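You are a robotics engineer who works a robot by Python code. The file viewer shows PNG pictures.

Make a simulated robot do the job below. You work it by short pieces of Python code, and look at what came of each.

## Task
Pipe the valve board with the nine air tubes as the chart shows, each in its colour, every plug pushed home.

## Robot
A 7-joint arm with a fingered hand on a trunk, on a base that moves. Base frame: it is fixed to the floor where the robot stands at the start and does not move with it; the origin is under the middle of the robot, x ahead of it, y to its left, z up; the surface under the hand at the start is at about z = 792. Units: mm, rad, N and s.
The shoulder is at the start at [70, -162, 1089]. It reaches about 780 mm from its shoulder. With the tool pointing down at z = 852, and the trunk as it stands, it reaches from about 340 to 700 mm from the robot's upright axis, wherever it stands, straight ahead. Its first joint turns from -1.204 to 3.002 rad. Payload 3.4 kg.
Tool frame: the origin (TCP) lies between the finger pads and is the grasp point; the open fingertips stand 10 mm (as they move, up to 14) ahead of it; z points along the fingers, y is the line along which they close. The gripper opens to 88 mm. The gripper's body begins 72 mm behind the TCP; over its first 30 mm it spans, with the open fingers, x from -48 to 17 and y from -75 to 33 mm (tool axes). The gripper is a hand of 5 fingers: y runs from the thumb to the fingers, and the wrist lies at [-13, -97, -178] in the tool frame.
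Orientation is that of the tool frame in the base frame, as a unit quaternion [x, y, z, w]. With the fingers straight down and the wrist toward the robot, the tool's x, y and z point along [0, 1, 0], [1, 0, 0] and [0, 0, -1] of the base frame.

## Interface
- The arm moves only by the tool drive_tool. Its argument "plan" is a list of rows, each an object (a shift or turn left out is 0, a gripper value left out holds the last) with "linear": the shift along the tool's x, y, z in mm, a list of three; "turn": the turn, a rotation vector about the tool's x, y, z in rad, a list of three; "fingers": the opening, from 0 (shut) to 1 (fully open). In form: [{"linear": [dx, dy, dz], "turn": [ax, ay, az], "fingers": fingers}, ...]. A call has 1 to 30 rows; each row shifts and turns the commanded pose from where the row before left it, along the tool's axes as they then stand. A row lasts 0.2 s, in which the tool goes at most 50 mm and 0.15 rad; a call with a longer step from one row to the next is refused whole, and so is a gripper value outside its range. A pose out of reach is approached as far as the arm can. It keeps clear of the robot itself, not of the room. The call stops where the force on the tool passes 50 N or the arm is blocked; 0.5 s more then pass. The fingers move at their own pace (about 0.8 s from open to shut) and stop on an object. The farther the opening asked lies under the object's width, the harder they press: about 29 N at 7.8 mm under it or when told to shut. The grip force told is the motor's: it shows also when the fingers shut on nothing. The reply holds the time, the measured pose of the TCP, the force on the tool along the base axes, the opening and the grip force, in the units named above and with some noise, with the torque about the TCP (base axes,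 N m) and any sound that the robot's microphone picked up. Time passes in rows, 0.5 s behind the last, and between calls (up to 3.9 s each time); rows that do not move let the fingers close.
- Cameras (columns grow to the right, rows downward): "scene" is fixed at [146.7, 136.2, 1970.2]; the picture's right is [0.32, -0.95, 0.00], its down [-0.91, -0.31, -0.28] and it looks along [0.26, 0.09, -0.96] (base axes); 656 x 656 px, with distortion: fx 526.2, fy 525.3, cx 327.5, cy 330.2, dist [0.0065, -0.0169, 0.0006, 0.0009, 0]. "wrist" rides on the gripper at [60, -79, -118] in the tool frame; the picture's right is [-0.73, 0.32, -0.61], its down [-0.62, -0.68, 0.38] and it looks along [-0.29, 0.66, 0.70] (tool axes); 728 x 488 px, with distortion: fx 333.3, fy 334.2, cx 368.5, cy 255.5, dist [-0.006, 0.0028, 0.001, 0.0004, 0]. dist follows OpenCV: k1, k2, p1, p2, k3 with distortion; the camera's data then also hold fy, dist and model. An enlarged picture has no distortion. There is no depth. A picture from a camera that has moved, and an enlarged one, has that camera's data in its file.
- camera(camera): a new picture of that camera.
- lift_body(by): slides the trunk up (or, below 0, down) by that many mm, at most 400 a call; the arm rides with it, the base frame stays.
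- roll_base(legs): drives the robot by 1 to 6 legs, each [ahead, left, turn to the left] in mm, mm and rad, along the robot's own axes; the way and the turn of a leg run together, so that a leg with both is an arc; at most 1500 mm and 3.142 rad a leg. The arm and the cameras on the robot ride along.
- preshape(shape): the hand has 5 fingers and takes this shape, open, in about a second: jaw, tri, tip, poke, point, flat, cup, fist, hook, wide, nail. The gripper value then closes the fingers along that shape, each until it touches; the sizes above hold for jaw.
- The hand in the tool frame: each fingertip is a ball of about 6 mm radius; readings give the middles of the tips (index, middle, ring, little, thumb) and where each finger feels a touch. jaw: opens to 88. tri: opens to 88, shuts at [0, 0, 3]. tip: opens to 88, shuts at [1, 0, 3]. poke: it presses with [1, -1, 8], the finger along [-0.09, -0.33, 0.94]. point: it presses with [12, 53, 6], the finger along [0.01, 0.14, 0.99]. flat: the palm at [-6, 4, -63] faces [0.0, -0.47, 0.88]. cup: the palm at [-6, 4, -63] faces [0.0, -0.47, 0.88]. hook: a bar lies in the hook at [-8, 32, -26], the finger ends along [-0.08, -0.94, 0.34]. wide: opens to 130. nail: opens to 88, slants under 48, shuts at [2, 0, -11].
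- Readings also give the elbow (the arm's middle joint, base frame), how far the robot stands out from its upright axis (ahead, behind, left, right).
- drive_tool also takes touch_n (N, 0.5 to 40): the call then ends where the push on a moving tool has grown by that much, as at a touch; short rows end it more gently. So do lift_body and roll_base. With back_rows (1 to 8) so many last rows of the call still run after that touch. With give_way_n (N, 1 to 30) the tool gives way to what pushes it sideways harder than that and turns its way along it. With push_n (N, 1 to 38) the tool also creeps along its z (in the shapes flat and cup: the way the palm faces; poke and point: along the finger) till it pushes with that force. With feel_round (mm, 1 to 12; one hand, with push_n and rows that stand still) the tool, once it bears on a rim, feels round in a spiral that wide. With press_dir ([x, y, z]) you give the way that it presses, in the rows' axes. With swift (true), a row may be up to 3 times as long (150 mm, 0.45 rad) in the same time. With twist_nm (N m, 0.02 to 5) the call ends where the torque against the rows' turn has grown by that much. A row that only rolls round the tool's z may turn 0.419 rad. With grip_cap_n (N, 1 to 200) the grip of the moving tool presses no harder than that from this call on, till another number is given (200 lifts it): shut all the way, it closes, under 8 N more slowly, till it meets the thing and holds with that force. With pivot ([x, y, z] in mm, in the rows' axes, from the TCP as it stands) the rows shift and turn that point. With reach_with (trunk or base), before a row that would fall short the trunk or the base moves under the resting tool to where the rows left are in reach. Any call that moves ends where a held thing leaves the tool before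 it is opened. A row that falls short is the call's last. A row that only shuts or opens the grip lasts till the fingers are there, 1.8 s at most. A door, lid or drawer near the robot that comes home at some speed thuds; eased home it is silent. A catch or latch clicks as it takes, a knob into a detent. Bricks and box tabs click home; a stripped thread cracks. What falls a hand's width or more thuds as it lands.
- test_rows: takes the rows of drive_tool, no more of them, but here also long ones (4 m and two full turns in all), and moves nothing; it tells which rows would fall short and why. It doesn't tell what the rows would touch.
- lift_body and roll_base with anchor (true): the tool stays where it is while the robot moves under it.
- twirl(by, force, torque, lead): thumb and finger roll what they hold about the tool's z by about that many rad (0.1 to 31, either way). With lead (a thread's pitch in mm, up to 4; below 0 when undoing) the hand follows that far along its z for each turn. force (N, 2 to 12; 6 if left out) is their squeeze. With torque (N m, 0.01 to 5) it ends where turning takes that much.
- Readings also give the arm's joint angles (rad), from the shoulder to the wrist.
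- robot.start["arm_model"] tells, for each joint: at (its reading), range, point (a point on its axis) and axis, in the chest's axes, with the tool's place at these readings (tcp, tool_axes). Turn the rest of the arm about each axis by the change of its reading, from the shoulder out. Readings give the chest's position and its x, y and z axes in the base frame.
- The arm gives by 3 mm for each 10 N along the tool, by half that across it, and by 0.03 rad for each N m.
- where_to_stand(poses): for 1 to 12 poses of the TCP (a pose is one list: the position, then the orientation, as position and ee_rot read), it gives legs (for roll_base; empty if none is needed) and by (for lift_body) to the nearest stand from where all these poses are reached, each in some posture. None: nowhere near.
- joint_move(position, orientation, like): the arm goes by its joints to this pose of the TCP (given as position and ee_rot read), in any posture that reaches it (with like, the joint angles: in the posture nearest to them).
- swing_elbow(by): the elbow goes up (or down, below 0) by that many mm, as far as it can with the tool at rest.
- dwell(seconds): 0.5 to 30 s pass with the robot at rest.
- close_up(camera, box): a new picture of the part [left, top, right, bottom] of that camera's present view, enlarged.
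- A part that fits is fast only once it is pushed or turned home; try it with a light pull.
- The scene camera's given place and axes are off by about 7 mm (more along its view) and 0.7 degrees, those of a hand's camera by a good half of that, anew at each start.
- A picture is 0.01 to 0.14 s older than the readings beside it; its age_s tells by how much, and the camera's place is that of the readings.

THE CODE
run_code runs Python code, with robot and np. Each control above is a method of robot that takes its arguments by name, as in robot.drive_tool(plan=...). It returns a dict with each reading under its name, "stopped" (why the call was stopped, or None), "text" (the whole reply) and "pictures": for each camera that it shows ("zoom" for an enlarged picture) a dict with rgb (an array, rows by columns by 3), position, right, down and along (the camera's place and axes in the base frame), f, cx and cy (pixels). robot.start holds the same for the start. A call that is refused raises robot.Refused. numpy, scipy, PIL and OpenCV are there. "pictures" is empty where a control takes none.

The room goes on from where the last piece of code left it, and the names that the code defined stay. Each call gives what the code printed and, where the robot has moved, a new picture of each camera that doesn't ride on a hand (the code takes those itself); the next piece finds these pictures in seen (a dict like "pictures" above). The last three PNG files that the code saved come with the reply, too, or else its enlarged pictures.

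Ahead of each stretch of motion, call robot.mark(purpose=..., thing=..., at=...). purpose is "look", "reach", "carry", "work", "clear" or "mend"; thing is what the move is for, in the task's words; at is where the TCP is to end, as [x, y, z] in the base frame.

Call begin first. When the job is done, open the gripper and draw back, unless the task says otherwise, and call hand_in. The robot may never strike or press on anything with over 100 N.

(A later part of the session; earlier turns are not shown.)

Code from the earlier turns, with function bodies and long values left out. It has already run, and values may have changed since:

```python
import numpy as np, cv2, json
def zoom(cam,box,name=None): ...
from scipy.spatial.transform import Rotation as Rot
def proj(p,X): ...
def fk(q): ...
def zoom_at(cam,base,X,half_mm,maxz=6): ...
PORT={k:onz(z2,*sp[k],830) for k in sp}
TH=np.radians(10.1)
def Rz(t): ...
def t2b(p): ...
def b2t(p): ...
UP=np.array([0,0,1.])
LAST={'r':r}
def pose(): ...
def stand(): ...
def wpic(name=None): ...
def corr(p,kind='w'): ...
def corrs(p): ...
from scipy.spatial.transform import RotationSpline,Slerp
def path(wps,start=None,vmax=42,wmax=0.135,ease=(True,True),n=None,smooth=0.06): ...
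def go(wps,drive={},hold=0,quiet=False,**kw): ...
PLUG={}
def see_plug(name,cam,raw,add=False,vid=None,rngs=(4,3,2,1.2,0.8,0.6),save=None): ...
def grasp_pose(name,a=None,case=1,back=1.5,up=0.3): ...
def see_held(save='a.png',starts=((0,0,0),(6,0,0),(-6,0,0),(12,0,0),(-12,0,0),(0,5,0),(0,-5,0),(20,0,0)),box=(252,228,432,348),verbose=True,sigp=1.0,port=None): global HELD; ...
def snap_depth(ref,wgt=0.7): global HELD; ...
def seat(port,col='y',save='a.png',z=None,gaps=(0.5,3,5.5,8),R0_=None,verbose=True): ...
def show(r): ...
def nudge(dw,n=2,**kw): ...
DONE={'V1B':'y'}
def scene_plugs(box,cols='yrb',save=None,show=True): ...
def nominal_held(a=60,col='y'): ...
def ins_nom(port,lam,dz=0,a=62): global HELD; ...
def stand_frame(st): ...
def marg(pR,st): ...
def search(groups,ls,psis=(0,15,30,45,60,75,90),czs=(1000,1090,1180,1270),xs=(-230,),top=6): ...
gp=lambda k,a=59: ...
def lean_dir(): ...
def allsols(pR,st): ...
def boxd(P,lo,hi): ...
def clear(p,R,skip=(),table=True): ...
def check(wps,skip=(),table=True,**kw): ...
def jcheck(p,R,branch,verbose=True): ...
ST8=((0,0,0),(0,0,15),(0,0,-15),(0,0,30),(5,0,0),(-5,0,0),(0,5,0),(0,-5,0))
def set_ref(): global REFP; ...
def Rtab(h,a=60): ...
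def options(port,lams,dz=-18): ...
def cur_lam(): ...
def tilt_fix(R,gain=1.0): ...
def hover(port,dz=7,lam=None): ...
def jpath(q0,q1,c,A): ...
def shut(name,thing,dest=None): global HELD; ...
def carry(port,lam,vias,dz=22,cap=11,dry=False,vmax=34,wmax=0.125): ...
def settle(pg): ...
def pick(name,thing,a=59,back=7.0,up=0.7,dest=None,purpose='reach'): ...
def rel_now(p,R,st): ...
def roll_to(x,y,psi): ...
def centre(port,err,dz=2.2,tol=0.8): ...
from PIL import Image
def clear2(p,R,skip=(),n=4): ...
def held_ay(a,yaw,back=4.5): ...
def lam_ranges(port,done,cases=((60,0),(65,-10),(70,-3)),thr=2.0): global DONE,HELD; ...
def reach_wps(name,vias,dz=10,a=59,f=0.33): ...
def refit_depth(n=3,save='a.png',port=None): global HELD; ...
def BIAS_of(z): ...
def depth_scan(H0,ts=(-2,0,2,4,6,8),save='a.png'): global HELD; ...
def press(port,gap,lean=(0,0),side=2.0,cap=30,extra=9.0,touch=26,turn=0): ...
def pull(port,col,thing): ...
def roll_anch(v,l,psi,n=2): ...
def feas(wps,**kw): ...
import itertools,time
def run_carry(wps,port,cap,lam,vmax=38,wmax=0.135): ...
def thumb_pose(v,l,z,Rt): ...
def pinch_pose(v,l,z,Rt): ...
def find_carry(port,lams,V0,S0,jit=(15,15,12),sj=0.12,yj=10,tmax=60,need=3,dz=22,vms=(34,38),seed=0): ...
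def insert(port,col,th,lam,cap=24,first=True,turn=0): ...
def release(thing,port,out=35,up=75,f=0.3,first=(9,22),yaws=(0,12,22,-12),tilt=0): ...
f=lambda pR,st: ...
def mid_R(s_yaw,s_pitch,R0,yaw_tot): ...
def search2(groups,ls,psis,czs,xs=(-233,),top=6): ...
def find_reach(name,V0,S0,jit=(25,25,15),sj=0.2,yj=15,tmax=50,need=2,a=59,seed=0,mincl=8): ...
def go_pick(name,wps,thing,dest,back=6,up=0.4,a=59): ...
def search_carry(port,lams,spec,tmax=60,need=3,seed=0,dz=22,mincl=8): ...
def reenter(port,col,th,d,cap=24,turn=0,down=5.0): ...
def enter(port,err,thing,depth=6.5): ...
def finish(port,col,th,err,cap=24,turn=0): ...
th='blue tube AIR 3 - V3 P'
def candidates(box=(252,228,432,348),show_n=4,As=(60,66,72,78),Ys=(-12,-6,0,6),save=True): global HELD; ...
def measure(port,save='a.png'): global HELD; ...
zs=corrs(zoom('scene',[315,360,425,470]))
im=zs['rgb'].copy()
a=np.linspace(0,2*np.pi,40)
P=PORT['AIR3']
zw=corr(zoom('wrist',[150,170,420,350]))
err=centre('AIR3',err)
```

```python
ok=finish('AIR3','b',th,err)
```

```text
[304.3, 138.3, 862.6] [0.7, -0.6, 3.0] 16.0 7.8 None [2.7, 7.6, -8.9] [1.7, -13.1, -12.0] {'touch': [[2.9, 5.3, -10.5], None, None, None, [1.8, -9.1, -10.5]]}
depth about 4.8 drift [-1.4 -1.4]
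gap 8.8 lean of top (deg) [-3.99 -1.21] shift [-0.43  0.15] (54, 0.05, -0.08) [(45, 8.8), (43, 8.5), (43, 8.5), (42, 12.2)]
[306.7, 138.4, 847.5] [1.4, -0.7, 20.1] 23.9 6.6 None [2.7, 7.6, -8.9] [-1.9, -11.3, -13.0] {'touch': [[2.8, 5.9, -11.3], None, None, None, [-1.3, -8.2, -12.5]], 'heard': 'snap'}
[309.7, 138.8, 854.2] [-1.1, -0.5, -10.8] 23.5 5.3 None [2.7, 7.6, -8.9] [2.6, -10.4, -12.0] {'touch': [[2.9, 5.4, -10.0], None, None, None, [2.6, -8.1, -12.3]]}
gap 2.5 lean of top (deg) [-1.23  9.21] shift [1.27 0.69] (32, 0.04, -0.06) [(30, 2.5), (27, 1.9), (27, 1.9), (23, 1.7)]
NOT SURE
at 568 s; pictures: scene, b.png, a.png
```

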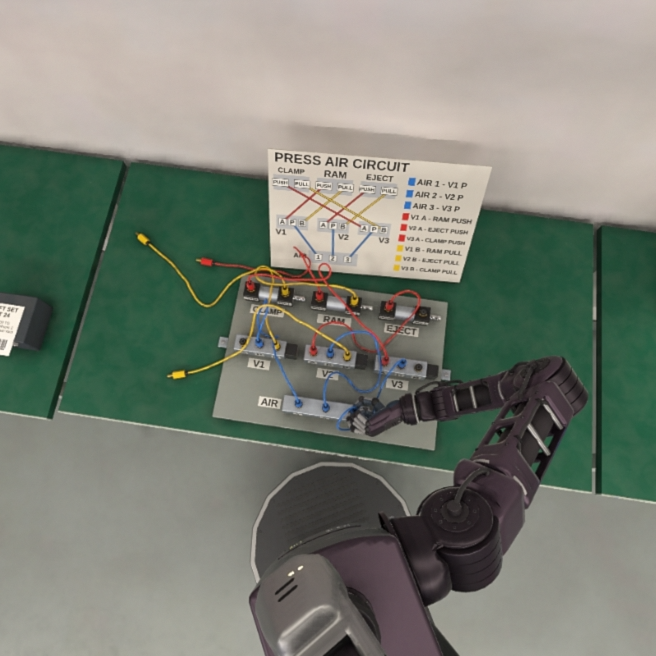

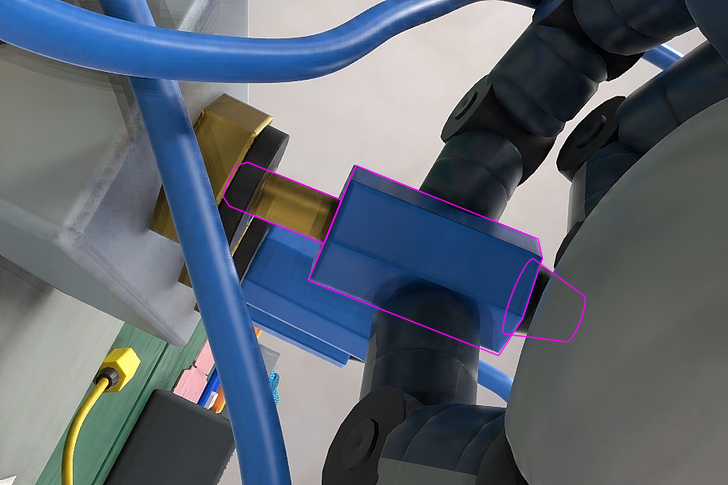

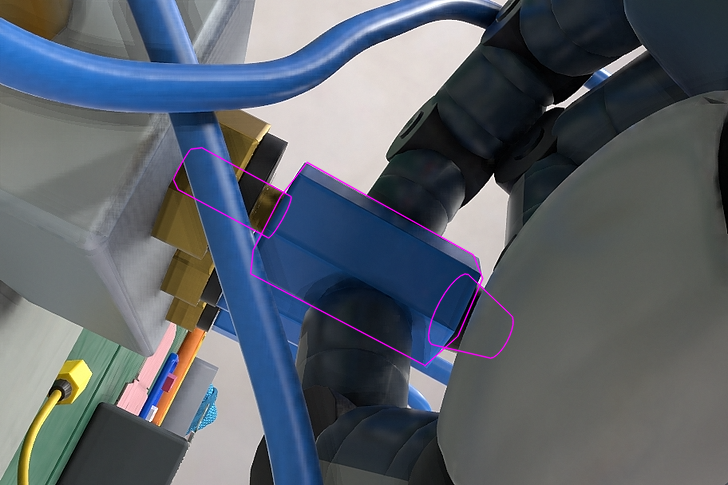

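```python
robot.mark(purpose='mend',thing=th,at=(pose()[0]+[-2.5,0,-4]).tolist())
r=nudge([-2.5,0,-3.5],3,touch_n=14)
zw=corr(zoom_at('wrist',corr(wpic()),PORT['AIR3']+UP*10,20));Image.fromarray(zw['rgb']).save('b.png')
g,c,R=seat('AIR3','b',gaps=(0,2,4))
```

```text
[308.3, 138.4, 853.8] [1.9, -1.1, -3.1] 24.4 5.3 None [2.7, 7.6, -8.9] [1.8, -11.5, -12.4] {'touch': [[2.8, 6.7, -9.7], None, None, None, [1.9, -8.3, -11.6]]}
gap 2.1 lean of top (deg) [ 0.68 -0.24] shift [-0.88 -0.27] (36, 0.05, -0.06) [(34, 2.1), (34, 2.1), (34, 2.1), (34, 2.1)]
at 569 s; pictures: scene, b.png, a.png
```

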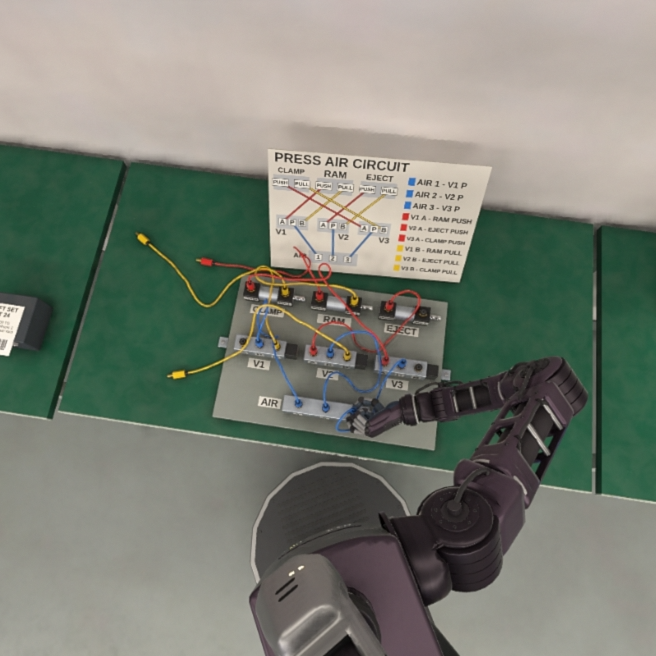

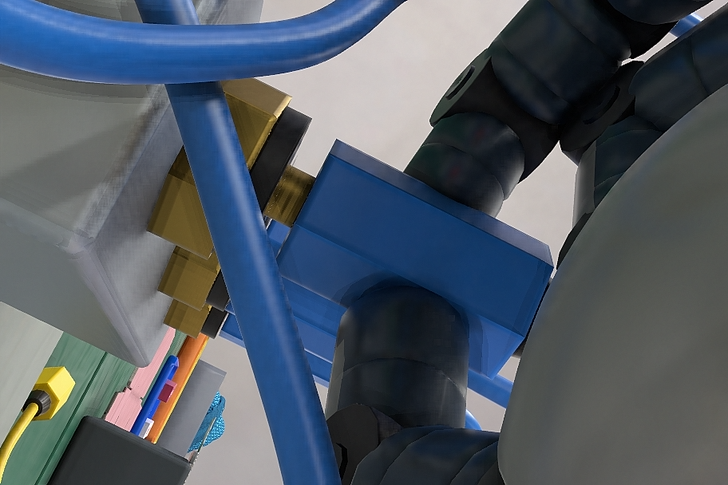

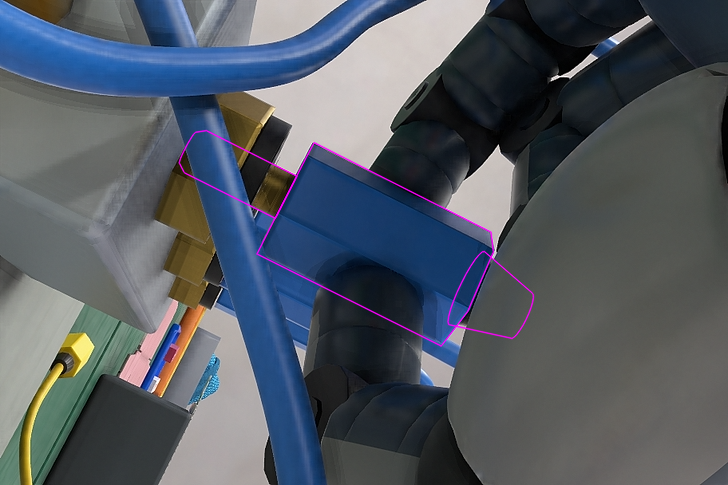

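```python
robot.mark(purpose='mend',thing=th,at=(pose()[0]+[0,0,14]).tolist())
r=nudge([0.3,-0.2,14.0],6,grip_cap_n=20)
SKEW=[];z=see_held(None,starts=ST8);set_ref();err=measure('AIR3')
```

```text
[307.1, 138.6, 867.7] [-0.1, 1.2, -0.7] 9.0 5.0 None [1.7, 8.5, -8.8] [1.6, -12.1, -10.6] {'touch': [[3.2, 5.2, -9.2], None, None, None, [0.2, -9.4, -11.6]], 'heard': 'pop'}
held c [  3.6   -1.45 -11.69] a 70.4 yaw -1.0 hexx [-0.14 -0.92  0.35] tip [29.04 -1.92 -2.66] +- [0.03 0.05 0.08] (79, 0.01, -0.09) [69, 69, 69, 69, 68] | world axis [ 0.  0. -1.]
pinch on axis [  2.7   -1.44 -12.01] behind centre 1.0
a 69.9 yaw -0.7 (fingers -0.3) 69 (79, 0.01, -0.09) spread 0.0 axis [-0.    0.01 -1.  ] ring [ 0.67  0.39 -0.23] 4.4 tip error [-0.04  1.71  2.71]
at 571 s; pictures: scene, a.png
```

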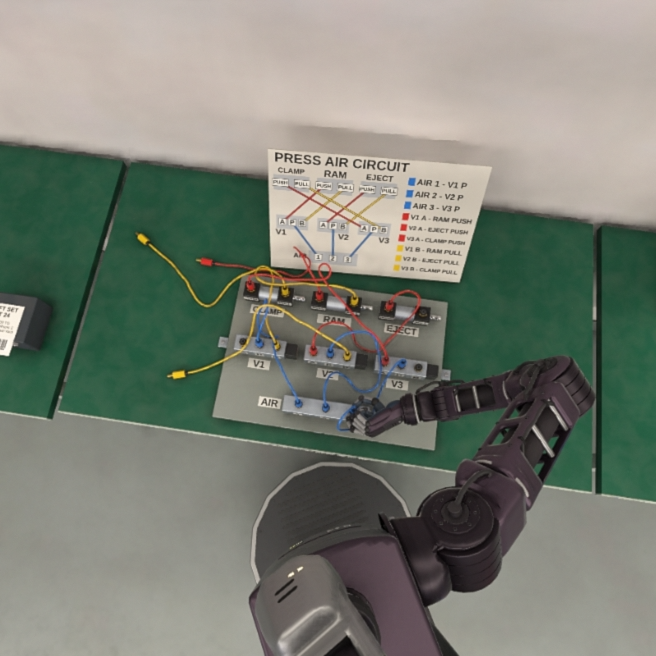

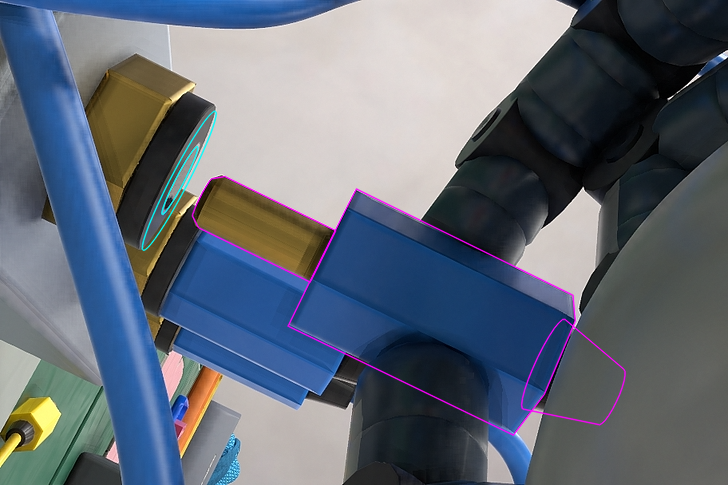

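```python
def pull(port,col,thing):
    F=np.array(LAST['r']['force']);robot.mark(purpose='work',thing=thing,at=(pose()[0]+[0,0,4]).tolist())
    r=nudge([0.15*F[0],0.15*F[1],(F[2]+5.5)*0.49],4)
    if r['force'][2]>-3.8: r=nudge([0,0,(r['force'][2]+6.0)*0.5],2)
    ok=r['force'][2]<-3.0
    g,c,R=seat(port,col,gaps=(0,3))
    if ok and g<1.3:DONE[port]=col
    print('HOLDS' if port in DONE else 'NOT SURE');return port in DONE
err=centre('AIR3',err)
if np.linalg.norm(err[:2])<1.3: ok=finish('AIR3','b',th,err,cap=26)
```

```text
a 69.9 yaw -0.5 (fingers -2.2) 70 (79, 0.02, -0.09) spread 0.0 axis [-0.01  0.   -1.  ] ring [-0.54 -0.26 -0.71] 4.4 tip error [ 0.24 -0.3   2.32]
[304.8, 136.0, 860.5] [0.2, 0.5, 3.8] 16.5 5.0 None [3.0, 8.3, -9.2] [0.3, -11.9, -11.6] {'touch': [[2.8, 4.1, -10.4], None, None, None, [0.2, -9.0, -10.3]]}
depth about 4.7 drift [-1.6  0.3]
gap 9.6 lean of top (deg) [-3.89 -0.08] shift [-1.02 -0.61] (58, 0.05, -0.08) [(49, 9.6), (48, 9.5), (48, 9.6), (47, 9.6)]
[306.5, 136.3, 846.7] [-0.2, 1.3, 21.3] 26.2 4.6 None [3.0, 8.3, -9.2] [-2.0, -11.1, -12.6] {'touch': [[3.0, 5.9, -10.1], None, None, None, [-1.7, -8.2, -11.7]], 'heard': 'snap'}
[306.8, 138.2, 851.3] [-2.8, 2.0, -5.4] 26.0 3.9 None [3.0, 8.3, -9.2] [1.7, -10.9, -12.4] {'touch': [[2.8, 5.4, -9.8], None, None, None, [0.6, -8.0, -10.4]]}
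gap -0.5 lean of top (deg) [-1.11 -1.44] shift [ 0.08 -0.09] (32, 0.05, 0.05) [(24, -0.5), (20, -0.4), (13, 2.5), (12, -0.6)]
HOLDS
at 576 s; pictures: scene, b.png, a.png
```

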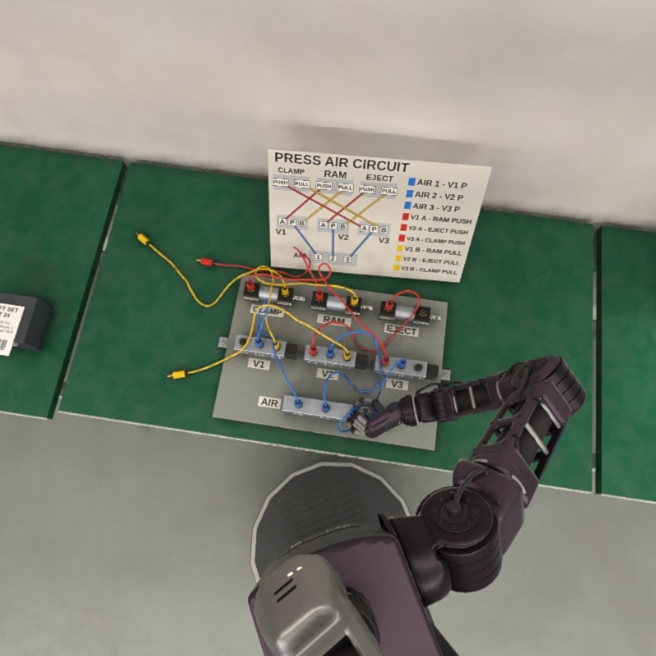

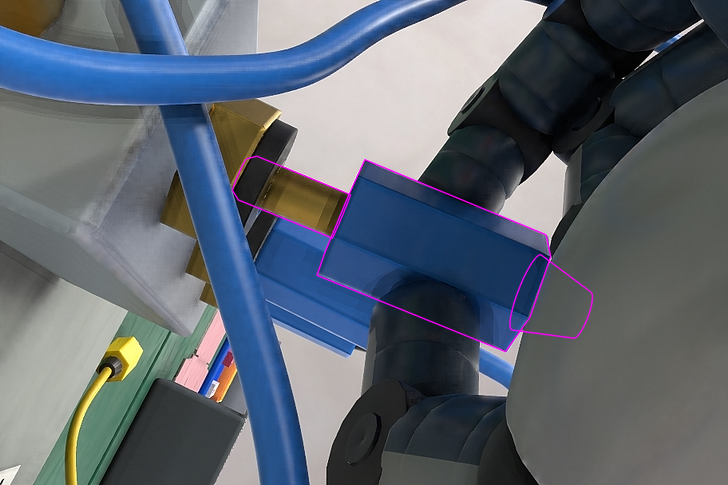

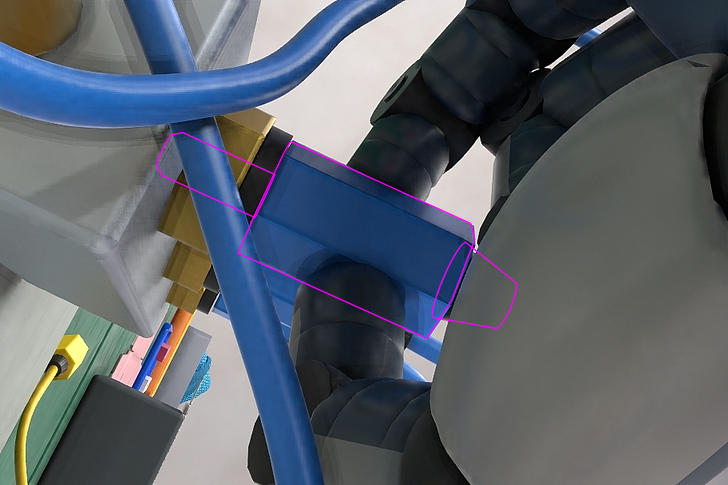

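```python
r=release(th,'AIR3',first=(16,16),out=45,up=80,yaws=(0,-12,10))
Image.fromarray(wpic()['rgb']).save('a.png')
S=scene_plugs([110,210,260,400],save='b.png')
Image.fromarray(zoom('scene',[215,235,375,375])['rgb']).save('c.png')
```

```text
yaw 0 clear (23.8, 'AIR', 'ttip') every row is in reach

time: 579.5 | position: [297.7, 91.5, 932.4] | force: [-0.4, -0.1, -0.2] | torque: [-0.02, -0.01, 0.04] | opening: 26.8 | grip_force: 0.1 | joint angles: [0.976, 1.325, -2.21, 1.929, 0.386, 0.71, -1.194] | stopped: None
    joints allow a turn about the tool's z of : [4.363, -3.316]
0 y table [442.33 499.32] hdg 56 (81, 0.15, 0.39) 76
1 y table [124.1  332.34] hdg 107 (103, 0.18, 0.44) 132
2 r table [408.2  330.72] hdg 86 (112, 0.13, 0.47) 105
3 r table [358.08 214.3 ] hdg 117 (30, 0.23, 0.01) 77
at 579 s; pictures: scene, a.png, b.png, c.png
```

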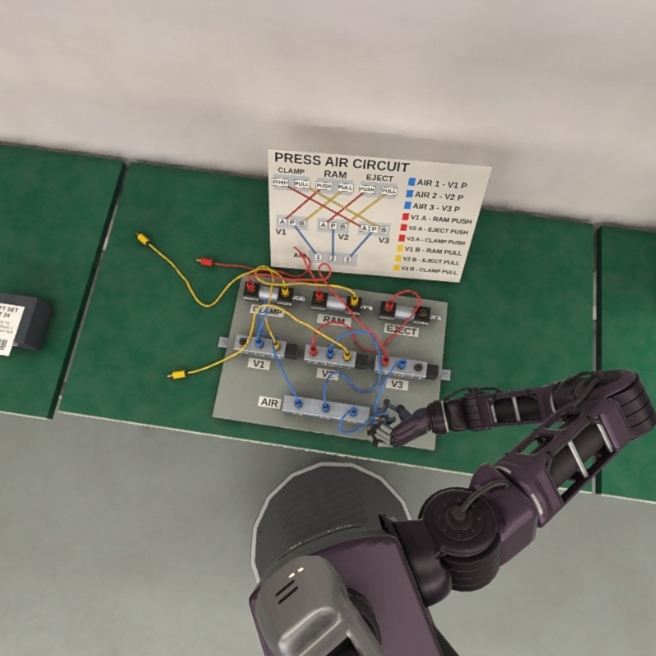

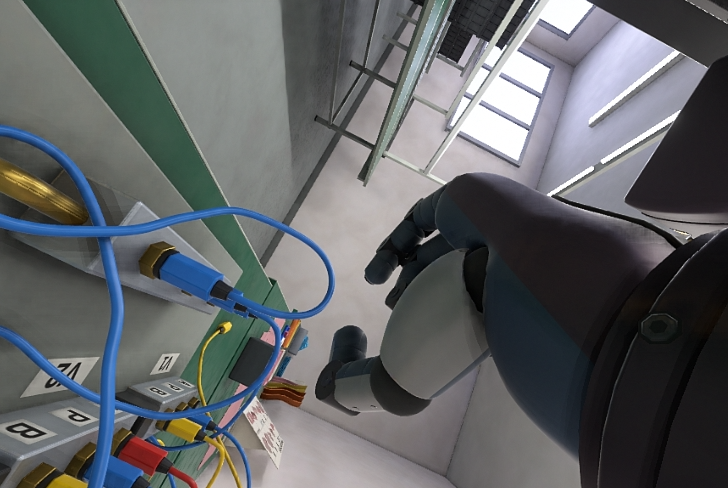

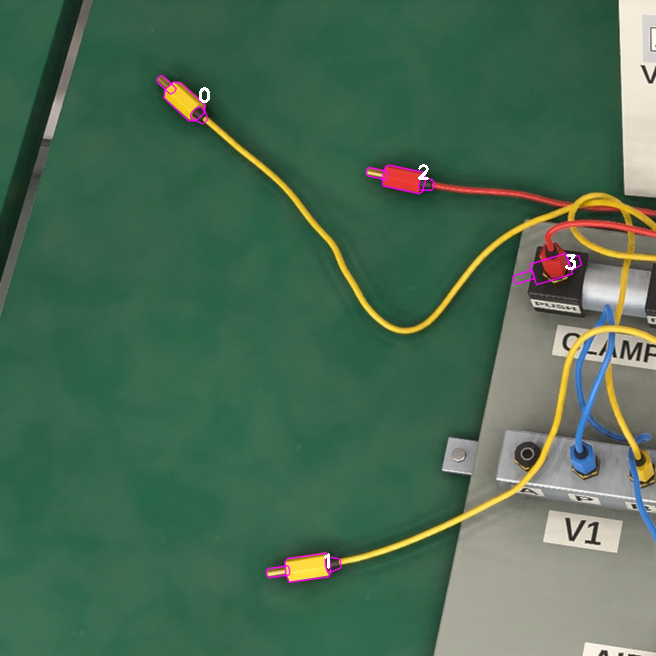

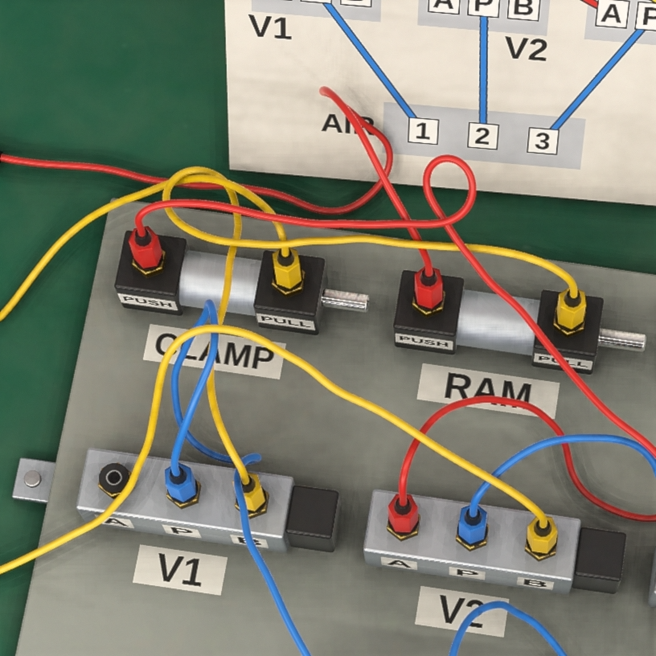

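```python
for k,i in (('B1',0),('A1',1),('rL2',2)): PLUG[k]=S[i]
print(lam_ranges('EJECT_PULL',list(DONE),cases=((60,0),(66,-9),(72,0),(80,4))),lam_ranges('V3B',list(DONE),cases=((60,0),(66,-9),(72,0),(80,4))))
print(clear(*gp('A1'),table=False))
G=[[gp('A1')],[ins_nom('EJECT_PULL',l,-14,68) for l in (190,205,220)]]
res=search2(G,ls=(-150,-99,-50,0,50,100,150),psis=(15,30,45,60,75),czs=(1220,1300),xs=(-233,),top=8)
print([x for x in res if x[1][1]==-99])
```

```text
[[[81, 108], [147, 147], [153, 282]], [[186, 279]], [[183, 279]], [[180, 276]]] [[[207, 300]], [[210, 300]], [[207, 300]], [[207, 300]]]
(22.8, 'board', 'palm')
(0.64, (-233, -50, 45, 1300), [(0.64, 'flip-', 0), (0.66, 'norm', 0)])
(0.54, (-233, 0, 30, 1300), [(0.54, 'flip-', 0), (0.58, 'norm', 0)])
(0.54, (-233, 0, 45, 1300), [(0.67, 'flip-', 0), (0.54, 'norm', 0)])
(0.53, (-233, -99, 60, 1300), [(0.66, 'flip-', 0), (0.53, 'norm', 0)])
(0.51, (-233, 50, 15, 1220), [(0.51, 'flip-', 0), (0.77, 'norm', 0)])
(0.51, (-233, 100, 15, 1220), [(0.51, 'flip-', 0), (0.57, 'norm', 0)])
(0.49, (-233, -50, 30, 1220), [(0.49, 'flip-', 0), (0.92, 'norm', 0)])
(0.48, (-233, -99, 45, 1220), [(0.48, 'flip-', 0), (0.66, 'norm', 0)])
[(0.53, (-233, -99, 60, 1300), [(0.66, 'flip-', 0), (0.53, 'norm', 0)]), (0.48, (-233, -99, 45, 1220), [(0.48, 'flip-', 0), (0.66, 'norm', 0)]), (0.4, (-233, -99, 45, 1300), [(0.4, 'flip-', 0), (0.73, 'norm', 0)]), (0.31, (-233, -99, 30, 1220), [(0.31, 'flip+', 0), (0.9, 'norm', 0)]), (0.29, (-233, -99, 75, 1300), [(0.68, 'flip-', 0), (0.29, 'norm', 0)]), (0.27, (-233, -99, 60, 1220), [(0.43, 'flip-', 0), (0.27, 'norm', 1)]), (0.08, (-233, -99, 75, 1220), [(0.38, 'flip-', 0), (0.08, 'norm', 2)]), (-1, (-233, -99, 15, 1220), [(-1, '', 0)]), (-1, (-233, -99, 15, 1300), [(-1, '', 0)]), (-1, (-233, -99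, 30, 1300), [(-1, '', 0)])]
at 579 s; pictures: none, as the robot has not moved
```

```python
ST_M=(-233,-50,45,1300);th='yellow tube V2 B - EJECT PULL'
pg,Rp=grasp_pose('A1',a=59,back=7,up=0.7);p,R=pose()
def find_path(end,V0,S0,jit=(25,25,15),sj=0.15,yj=15,tmax=50,need=2,seed=0,mincl=25,fing=None,extra=()):
    p,R=pose();rng=np.random.default_rng(seed);U=rng.uniform;t0=time.time();out=[];k=0;bad={};sl=Slerp([0,1],Rot.from_matrix([R,end[1]]))
    while time.time()-t0<tmax and len(out)<need:
        s=min(1,k/4);k+=1
        V=[np.array(v)+s*U(-1,1,3)*jit for v in V0];Sh=np.maximum.accumulate(np.clip(np.array(S0)+s*U(-1,1,len(S0))*sj,0,1));Y=s*U(-1,1,len(S0))*yj
        wps=[(t2b(v),Rz(np.radians(y))@sl(f_).as_matrix(),fing) for v,f_,y in zip(V,Sh,Y)]+[(end[0],end[1],fing)]
        if min(clear(q,Rq)[0] for q,Rq,_ in path(wps)[1])<mincl: bad['clear']=bad.get('clear',0)+1;continue
        ok,n,t=feas(wps)
        if ok and feas(wps+list(extra),vmax=40)[0]:
            out.append(wps);print(np.round(V).tolist(),Sh.round(2),Y.round(),n)
            if k==1:break
        elif not ok: kk=t[t.find(':',20):][:22];bad[kk]=bad.get(kk,0)+1
    print(bad);return out
end=rel_now(pg+UP*195,Rp,ST_M);low=rel_now(pg,Rp,ST_M);print(b2t(end[0]),f(end,stand()),np.degrees(Rot.from_matrix(end[1]@R.T).magnitude()))
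W=find_path(end,[(130,-60,1000),(190,80,1000)],(0.3,0.72),fing=0.33,extra=[low])
for w_ in W: check(w_)
```

```text
[205.91 173.38 972.19] [('norm', 0.12, [1.7, 0.2, -2.4, 1.8, -2.7, 1.0, -0.1]), ('flip-', 0.07, [0.3, 0.1, -0.6, 1.8, -0.1, -1.3, 1.3]), ('flip+', 0.27, [1.5, 0.4, -2.1, 1.8, 0.4, -1.1, 2.7])] 164.28323410317697
[[130.0, -60.0, 1000.0], [190.0, 80.0, 1000.0]] [0.3  0.72] [0. 0.] 24
{}
24 rows | every row is in reach | clear (67.9, 'AIR3', 'ttip') row 0 | track {'q': [0.32, 0.08, -0.56, 1.85, -0.12, -1.35, 1.26], 'margin': 0.07, 'end': 0.07, 'step': 0.28, 'cost': 5.47, 'elbow': 997.4}
at 579 s; pictures: scene
```

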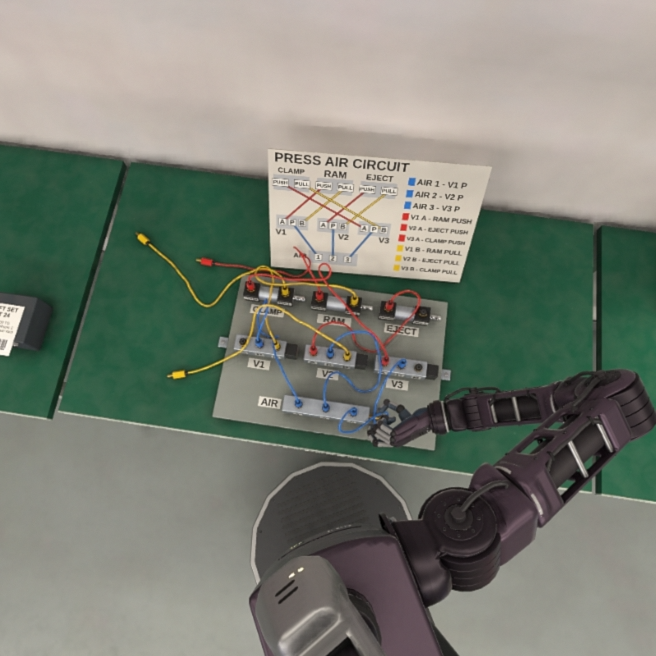

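```python
import inspect
print(DONE)
print(stand(), pose())
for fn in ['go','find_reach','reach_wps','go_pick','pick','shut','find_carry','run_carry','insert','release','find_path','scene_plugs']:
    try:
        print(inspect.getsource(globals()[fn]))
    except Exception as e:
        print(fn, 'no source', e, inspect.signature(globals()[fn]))
```

```text
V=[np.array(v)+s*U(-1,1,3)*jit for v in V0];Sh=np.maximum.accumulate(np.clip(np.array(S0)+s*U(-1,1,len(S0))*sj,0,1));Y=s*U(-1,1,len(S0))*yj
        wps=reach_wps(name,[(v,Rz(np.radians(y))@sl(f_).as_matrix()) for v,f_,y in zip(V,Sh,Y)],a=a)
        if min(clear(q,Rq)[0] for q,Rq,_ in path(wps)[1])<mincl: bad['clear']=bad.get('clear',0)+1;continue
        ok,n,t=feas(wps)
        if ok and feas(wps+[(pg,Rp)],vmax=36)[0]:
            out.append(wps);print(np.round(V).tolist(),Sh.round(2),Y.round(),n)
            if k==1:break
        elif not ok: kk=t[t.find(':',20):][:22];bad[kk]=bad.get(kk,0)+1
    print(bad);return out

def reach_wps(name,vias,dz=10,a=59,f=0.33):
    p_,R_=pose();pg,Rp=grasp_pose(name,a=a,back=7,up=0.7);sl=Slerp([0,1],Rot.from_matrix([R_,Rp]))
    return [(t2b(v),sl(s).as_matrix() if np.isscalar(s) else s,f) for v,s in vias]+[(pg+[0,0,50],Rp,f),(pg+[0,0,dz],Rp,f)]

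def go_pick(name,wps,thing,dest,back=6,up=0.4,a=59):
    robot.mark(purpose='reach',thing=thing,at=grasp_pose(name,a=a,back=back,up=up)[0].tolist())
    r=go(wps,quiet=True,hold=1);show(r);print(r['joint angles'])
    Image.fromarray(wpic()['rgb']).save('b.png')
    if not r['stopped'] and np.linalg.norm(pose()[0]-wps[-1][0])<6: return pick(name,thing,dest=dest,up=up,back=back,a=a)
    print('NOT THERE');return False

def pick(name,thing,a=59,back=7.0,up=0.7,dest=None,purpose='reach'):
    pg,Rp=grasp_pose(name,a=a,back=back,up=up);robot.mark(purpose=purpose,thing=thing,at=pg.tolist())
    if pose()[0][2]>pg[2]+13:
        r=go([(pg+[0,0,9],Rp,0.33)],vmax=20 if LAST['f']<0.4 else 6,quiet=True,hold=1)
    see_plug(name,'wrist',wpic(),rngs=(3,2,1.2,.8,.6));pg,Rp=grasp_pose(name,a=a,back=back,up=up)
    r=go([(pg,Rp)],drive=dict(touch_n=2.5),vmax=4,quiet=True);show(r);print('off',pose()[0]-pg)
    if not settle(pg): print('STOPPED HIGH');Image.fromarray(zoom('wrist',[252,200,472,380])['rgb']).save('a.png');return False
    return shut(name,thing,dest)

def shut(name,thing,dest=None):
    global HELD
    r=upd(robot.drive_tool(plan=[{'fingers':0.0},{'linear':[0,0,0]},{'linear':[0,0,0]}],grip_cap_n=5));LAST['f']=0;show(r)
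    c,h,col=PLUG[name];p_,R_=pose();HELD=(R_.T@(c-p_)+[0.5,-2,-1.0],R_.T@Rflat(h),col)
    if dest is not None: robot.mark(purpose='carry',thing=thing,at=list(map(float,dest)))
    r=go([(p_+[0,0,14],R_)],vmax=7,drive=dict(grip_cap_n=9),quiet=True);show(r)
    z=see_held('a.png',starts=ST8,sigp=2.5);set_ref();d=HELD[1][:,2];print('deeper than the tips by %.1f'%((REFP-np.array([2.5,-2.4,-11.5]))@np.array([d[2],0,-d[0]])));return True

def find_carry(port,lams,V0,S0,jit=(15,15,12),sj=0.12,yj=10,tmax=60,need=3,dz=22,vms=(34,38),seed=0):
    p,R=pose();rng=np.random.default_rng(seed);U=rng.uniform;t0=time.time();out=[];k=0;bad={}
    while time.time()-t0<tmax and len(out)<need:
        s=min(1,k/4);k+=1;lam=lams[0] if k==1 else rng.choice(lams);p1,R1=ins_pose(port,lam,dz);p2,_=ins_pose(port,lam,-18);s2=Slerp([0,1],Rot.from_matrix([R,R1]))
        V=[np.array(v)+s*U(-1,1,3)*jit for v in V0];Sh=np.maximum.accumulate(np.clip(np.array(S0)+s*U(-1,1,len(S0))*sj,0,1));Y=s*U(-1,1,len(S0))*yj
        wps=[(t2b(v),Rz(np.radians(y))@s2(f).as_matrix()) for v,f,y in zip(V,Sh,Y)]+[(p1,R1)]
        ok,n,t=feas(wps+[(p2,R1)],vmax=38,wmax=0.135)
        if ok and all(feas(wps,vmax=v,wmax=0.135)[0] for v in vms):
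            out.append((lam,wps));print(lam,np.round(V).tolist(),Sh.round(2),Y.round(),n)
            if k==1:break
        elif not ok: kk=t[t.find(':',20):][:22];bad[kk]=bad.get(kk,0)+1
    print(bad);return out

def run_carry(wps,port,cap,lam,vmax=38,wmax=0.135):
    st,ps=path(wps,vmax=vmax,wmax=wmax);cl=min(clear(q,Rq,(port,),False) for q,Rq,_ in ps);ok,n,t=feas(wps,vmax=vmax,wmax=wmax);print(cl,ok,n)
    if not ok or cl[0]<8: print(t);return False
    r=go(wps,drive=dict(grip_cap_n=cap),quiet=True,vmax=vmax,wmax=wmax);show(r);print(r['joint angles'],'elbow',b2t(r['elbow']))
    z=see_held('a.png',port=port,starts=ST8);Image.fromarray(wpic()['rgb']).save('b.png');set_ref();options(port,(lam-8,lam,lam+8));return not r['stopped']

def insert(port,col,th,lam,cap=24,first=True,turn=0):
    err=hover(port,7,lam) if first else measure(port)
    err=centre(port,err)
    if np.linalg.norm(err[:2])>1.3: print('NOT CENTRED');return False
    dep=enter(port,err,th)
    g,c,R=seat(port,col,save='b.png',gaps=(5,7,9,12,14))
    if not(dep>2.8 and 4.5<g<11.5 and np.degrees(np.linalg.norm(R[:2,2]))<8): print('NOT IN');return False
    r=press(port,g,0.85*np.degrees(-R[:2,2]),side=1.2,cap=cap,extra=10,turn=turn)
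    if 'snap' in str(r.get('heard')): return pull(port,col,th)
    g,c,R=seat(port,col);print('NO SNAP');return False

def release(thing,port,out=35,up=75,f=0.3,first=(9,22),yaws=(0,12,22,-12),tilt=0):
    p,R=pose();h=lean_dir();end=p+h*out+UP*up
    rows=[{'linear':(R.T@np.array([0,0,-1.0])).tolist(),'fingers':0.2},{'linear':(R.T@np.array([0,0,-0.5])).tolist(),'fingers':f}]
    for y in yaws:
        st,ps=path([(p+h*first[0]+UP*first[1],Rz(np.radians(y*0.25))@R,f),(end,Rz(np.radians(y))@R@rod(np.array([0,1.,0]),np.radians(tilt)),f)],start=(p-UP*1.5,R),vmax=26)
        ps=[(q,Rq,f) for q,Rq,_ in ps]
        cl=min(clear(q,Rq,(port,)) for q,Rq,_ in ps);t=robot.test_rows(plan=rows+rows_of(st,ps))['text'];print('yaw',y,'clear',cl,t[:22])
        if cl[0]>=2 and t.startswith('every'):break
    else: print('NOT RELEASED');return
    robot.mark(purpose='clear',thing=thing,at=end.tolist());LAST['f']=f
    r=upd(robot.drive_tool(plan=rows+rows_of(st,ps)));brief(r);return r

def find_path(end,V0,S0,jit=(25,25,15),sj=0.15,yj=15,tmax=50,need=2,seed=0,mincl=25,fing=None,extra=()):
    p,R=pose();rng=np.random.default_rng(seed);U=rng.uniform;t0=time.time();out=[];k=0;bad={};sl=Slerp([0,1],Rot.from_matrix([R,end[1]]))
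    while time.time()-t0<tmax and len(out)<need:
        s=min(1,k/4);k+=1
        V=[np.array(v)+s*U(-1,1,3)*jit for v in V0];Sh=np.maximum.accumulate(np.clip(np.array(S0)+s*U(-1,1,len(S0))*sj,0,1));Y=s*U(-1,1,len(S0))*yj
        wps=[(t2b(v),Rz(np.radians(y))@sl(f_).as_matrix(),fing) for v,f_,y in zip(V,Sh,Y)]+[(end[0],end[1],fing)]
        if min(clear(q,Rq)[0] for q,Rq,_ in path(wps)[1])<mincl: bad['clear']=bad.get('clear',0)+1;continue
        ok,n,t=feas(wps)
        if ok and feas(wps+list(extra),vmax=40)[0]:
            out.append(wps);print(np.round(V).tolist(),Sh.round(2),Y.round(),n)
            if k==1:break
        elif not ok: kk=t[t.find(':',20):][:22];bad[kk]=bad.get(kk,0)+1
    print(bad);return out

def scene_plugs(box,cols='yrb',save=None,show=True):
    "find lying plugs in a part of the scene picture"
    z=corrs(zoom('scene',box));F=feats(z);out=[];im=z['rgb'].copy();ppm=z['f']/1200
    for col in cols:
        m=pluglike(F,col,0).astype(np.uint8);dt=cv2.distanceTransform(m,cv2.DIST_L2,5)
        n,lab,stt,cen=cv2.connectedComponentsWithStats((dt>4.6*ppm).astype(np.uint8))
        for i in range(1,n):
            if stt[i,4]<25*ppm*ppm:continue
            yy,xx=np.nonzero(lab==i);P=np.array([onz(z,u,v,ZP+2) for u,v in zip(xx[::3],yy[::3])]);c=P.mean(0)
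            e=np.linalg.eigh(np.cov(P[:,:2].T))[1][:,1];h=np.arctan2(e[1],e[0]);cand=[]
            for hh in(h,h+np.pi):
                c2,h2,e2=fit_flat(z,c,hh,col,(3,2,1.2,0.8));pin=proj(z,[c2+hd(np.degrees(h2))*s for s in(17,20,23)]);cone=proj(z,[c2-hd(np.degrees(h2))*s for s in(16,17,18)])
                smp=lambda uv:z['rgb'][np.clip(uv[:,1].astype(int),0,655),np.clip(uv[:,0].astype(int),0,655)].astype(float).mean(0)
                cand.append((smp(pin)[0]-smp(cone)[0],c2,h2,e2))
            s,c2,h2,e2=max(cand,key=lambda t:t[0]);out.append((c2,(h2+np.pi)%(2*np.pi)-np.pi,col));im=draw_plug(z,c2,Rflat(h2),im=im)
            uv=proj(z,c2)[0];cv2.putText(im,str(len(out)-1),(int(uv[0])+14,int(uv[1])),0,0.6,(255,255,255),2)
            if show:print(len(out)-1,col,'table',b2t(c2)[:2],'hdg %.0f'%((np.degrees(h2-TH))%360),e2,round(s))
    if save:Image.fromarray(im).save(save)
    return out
at 579 s; pictures: none, as the robot has not moved
```

```python
print(DONE)
print(stand(), b2t(pose()[0]))
r=robot.camera(camera='scene');Image.fromarray(r['pictures']['scene']['rgb']).resize((1100,1100),Image.LANCZOS).save('a.png')
```

```text
{'V1B': 'y', 'CLAMP_PULL': 'y', 'RAM_PUSH': 'r', 'RAM_PULL': 'y', 'EJECT_PUSH': 'r', 'V2A': 'r', 'V2P': 'b', 'AIR2': 'b', 'V3A': 'r', 'CLAMP_PUSH': 'r', 'AIR1': 'b', 'V1P': 'b', 'V2B': 'y', 'V3P': 'b', 'AIR3': 'b'}
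[-239.38  -99.33   29.79 1302.6 ] [  80.13 -105.26  932.4 ]
at 579 s; pictures: a.png
```

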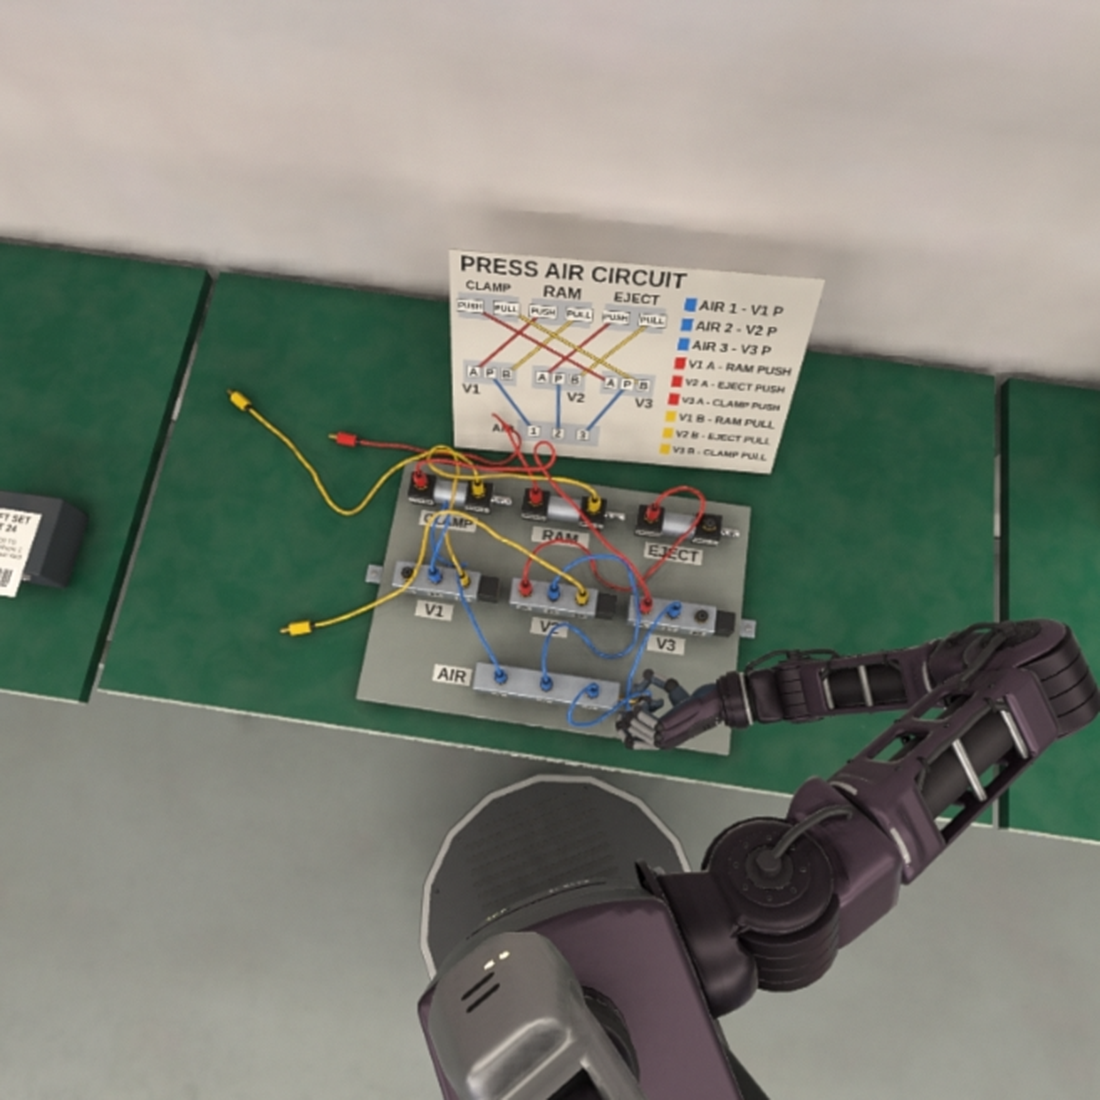

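```python
print([(b2t(w[0]).round()) for w in W[0]], feas(W[0])[:2])
print({k:(b2t(v[0]).round(),round(np.degrees(v[1]-TH)%360),v[2]) for k,v in PLUG.items() if k in('A1','B1','rL2')})
o=scene_plugs([110,210,300,400],cols='yr',save='a.png')
z=zoom('scene',[220,230,460,470]);Image.fromarray(z['rgb']).resize((1200,1200),Image.LANCZOS).save('b.png')
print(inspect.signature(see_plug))
```

```text
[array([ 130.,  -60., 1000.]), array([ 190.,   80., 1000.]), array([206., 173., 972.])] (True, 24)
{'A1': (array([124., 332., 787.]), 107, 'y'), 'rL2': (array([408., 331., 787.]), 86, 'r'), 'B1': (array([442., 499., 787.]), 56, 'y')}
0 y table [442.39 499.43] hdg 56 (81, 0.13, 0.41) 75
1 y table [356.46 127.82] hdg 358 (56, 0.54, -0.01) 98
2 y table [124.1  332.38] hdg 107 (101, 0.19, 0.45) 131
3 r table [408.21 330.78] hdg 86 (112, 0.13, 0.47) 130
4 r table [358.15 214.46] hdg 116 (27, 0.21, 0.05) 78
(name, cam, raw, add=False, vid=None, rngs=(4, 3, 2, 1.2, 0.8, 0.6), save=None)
at 579 s; pictures: scene, a.png, b.png
```

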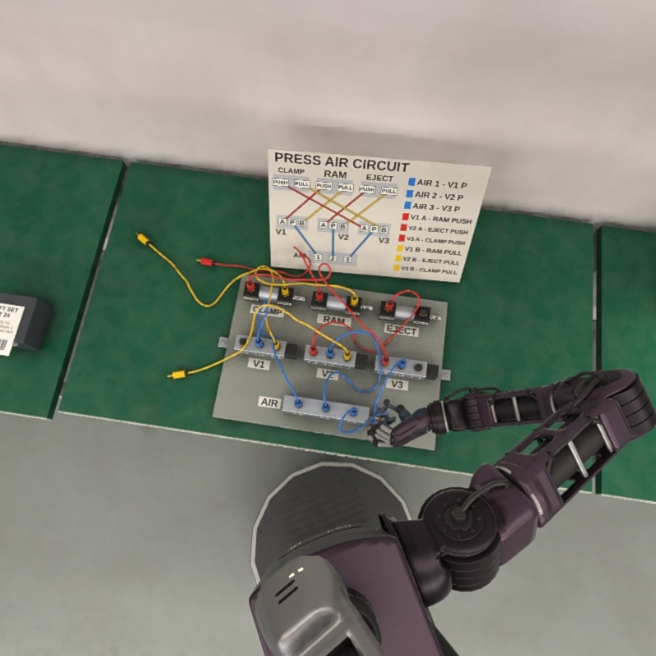

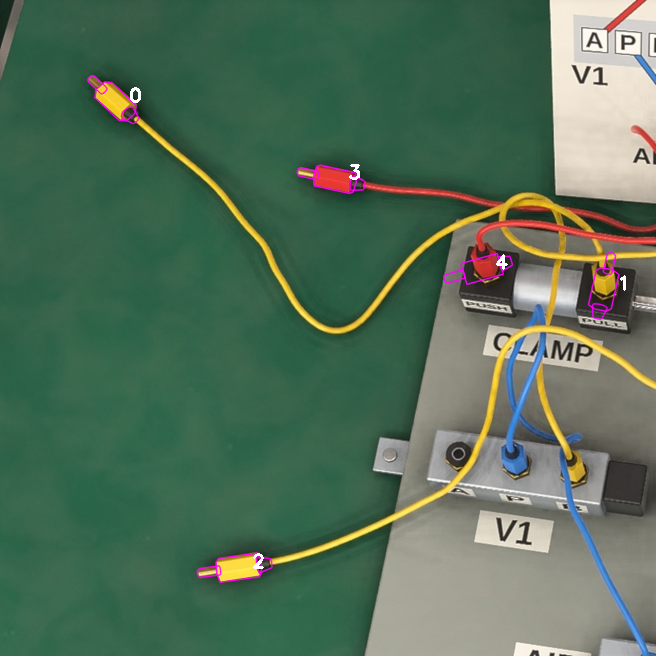

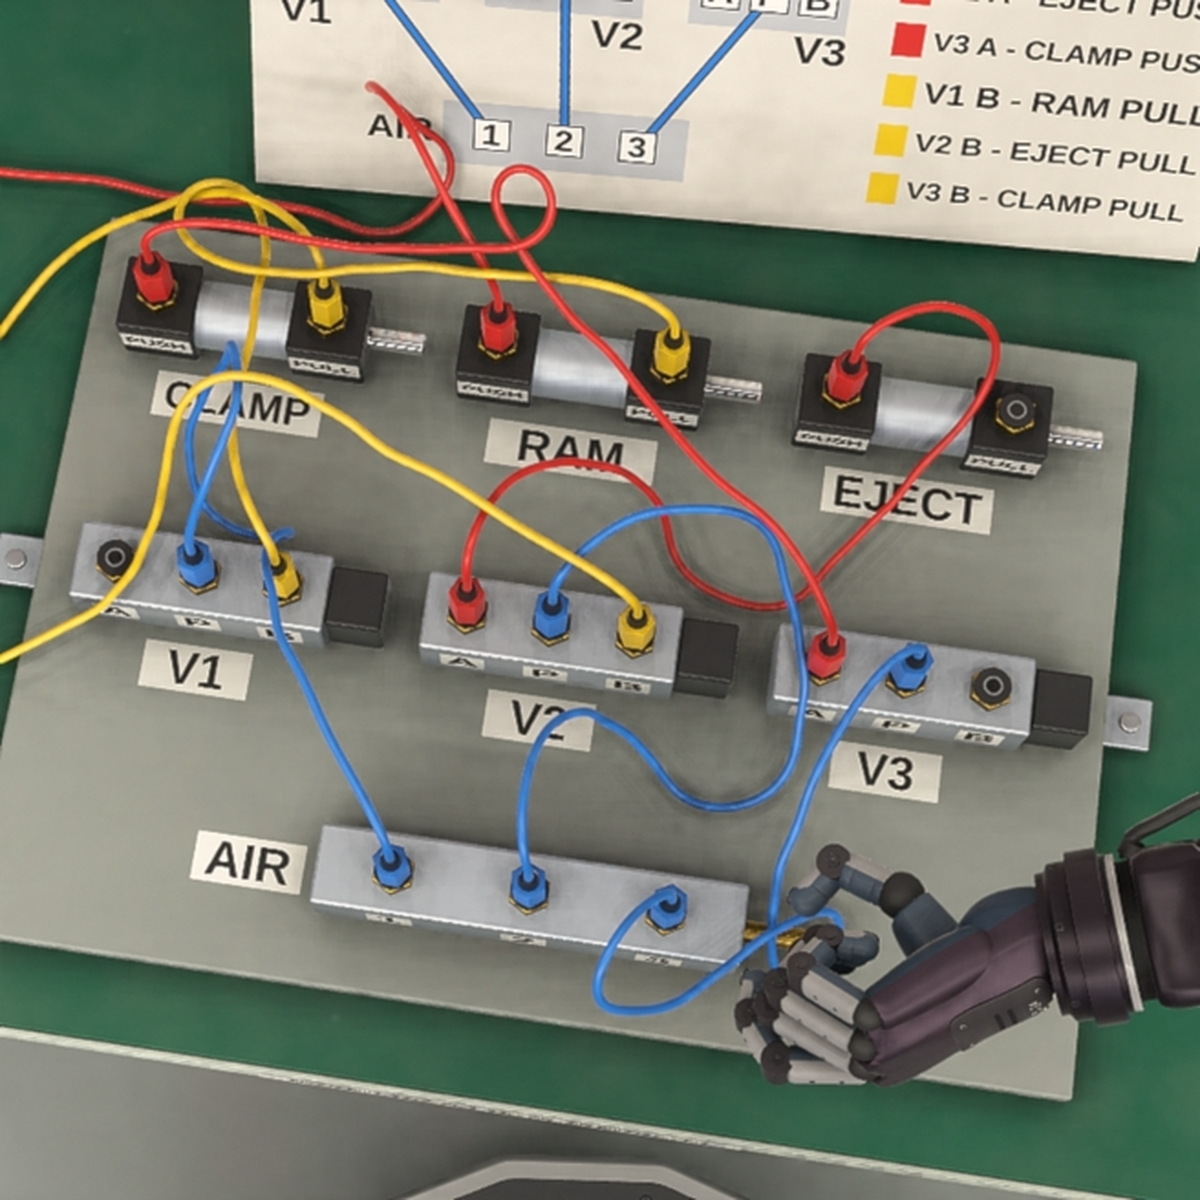

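```python
w=[W[0][0],W[0][1],(W[0][2][0]+[0,0,14],)+tuple(W[0][2][1:])]
ok=feas(w)[0];print(ok)
if not ok: w=W[0]
robot.mark(purpose='reach',thing=th,at=(grasp_pose('A1',a=59,back=7,up=0.7)[0]).tolist())
r=go(w,quiet=True);show(r)
if not r['stopped']:
    r=roll_to(-233,-50,45)
print(b2t(pose()[0]),r['joint angles'])
Image.fromarray(wpic()['rgb']).save('b.png')
```

```text
True
[373.6, 388.1, 987.2] [-0.3, -0.1, 0.9] 0.1 28.4 None [2.1, 20.4, -11.4] [0.9, -20.0, -12.7] {}
[269.6, 522.9, 986.3] [-0.3, -0.1, 0.9] 0.1 28.4 None [2.1, 20.4, -11.4] [0.9, -20.0, -12.7] {}
stand [-235.84  -51.51   44.69 1301.3 ]
[128.12 324.39 986.3 ] [0.288, -0.024, -0.443, 1.885, -0.161, -1.381, 1.108]
at 588 s; pictures: scene, b.png
```

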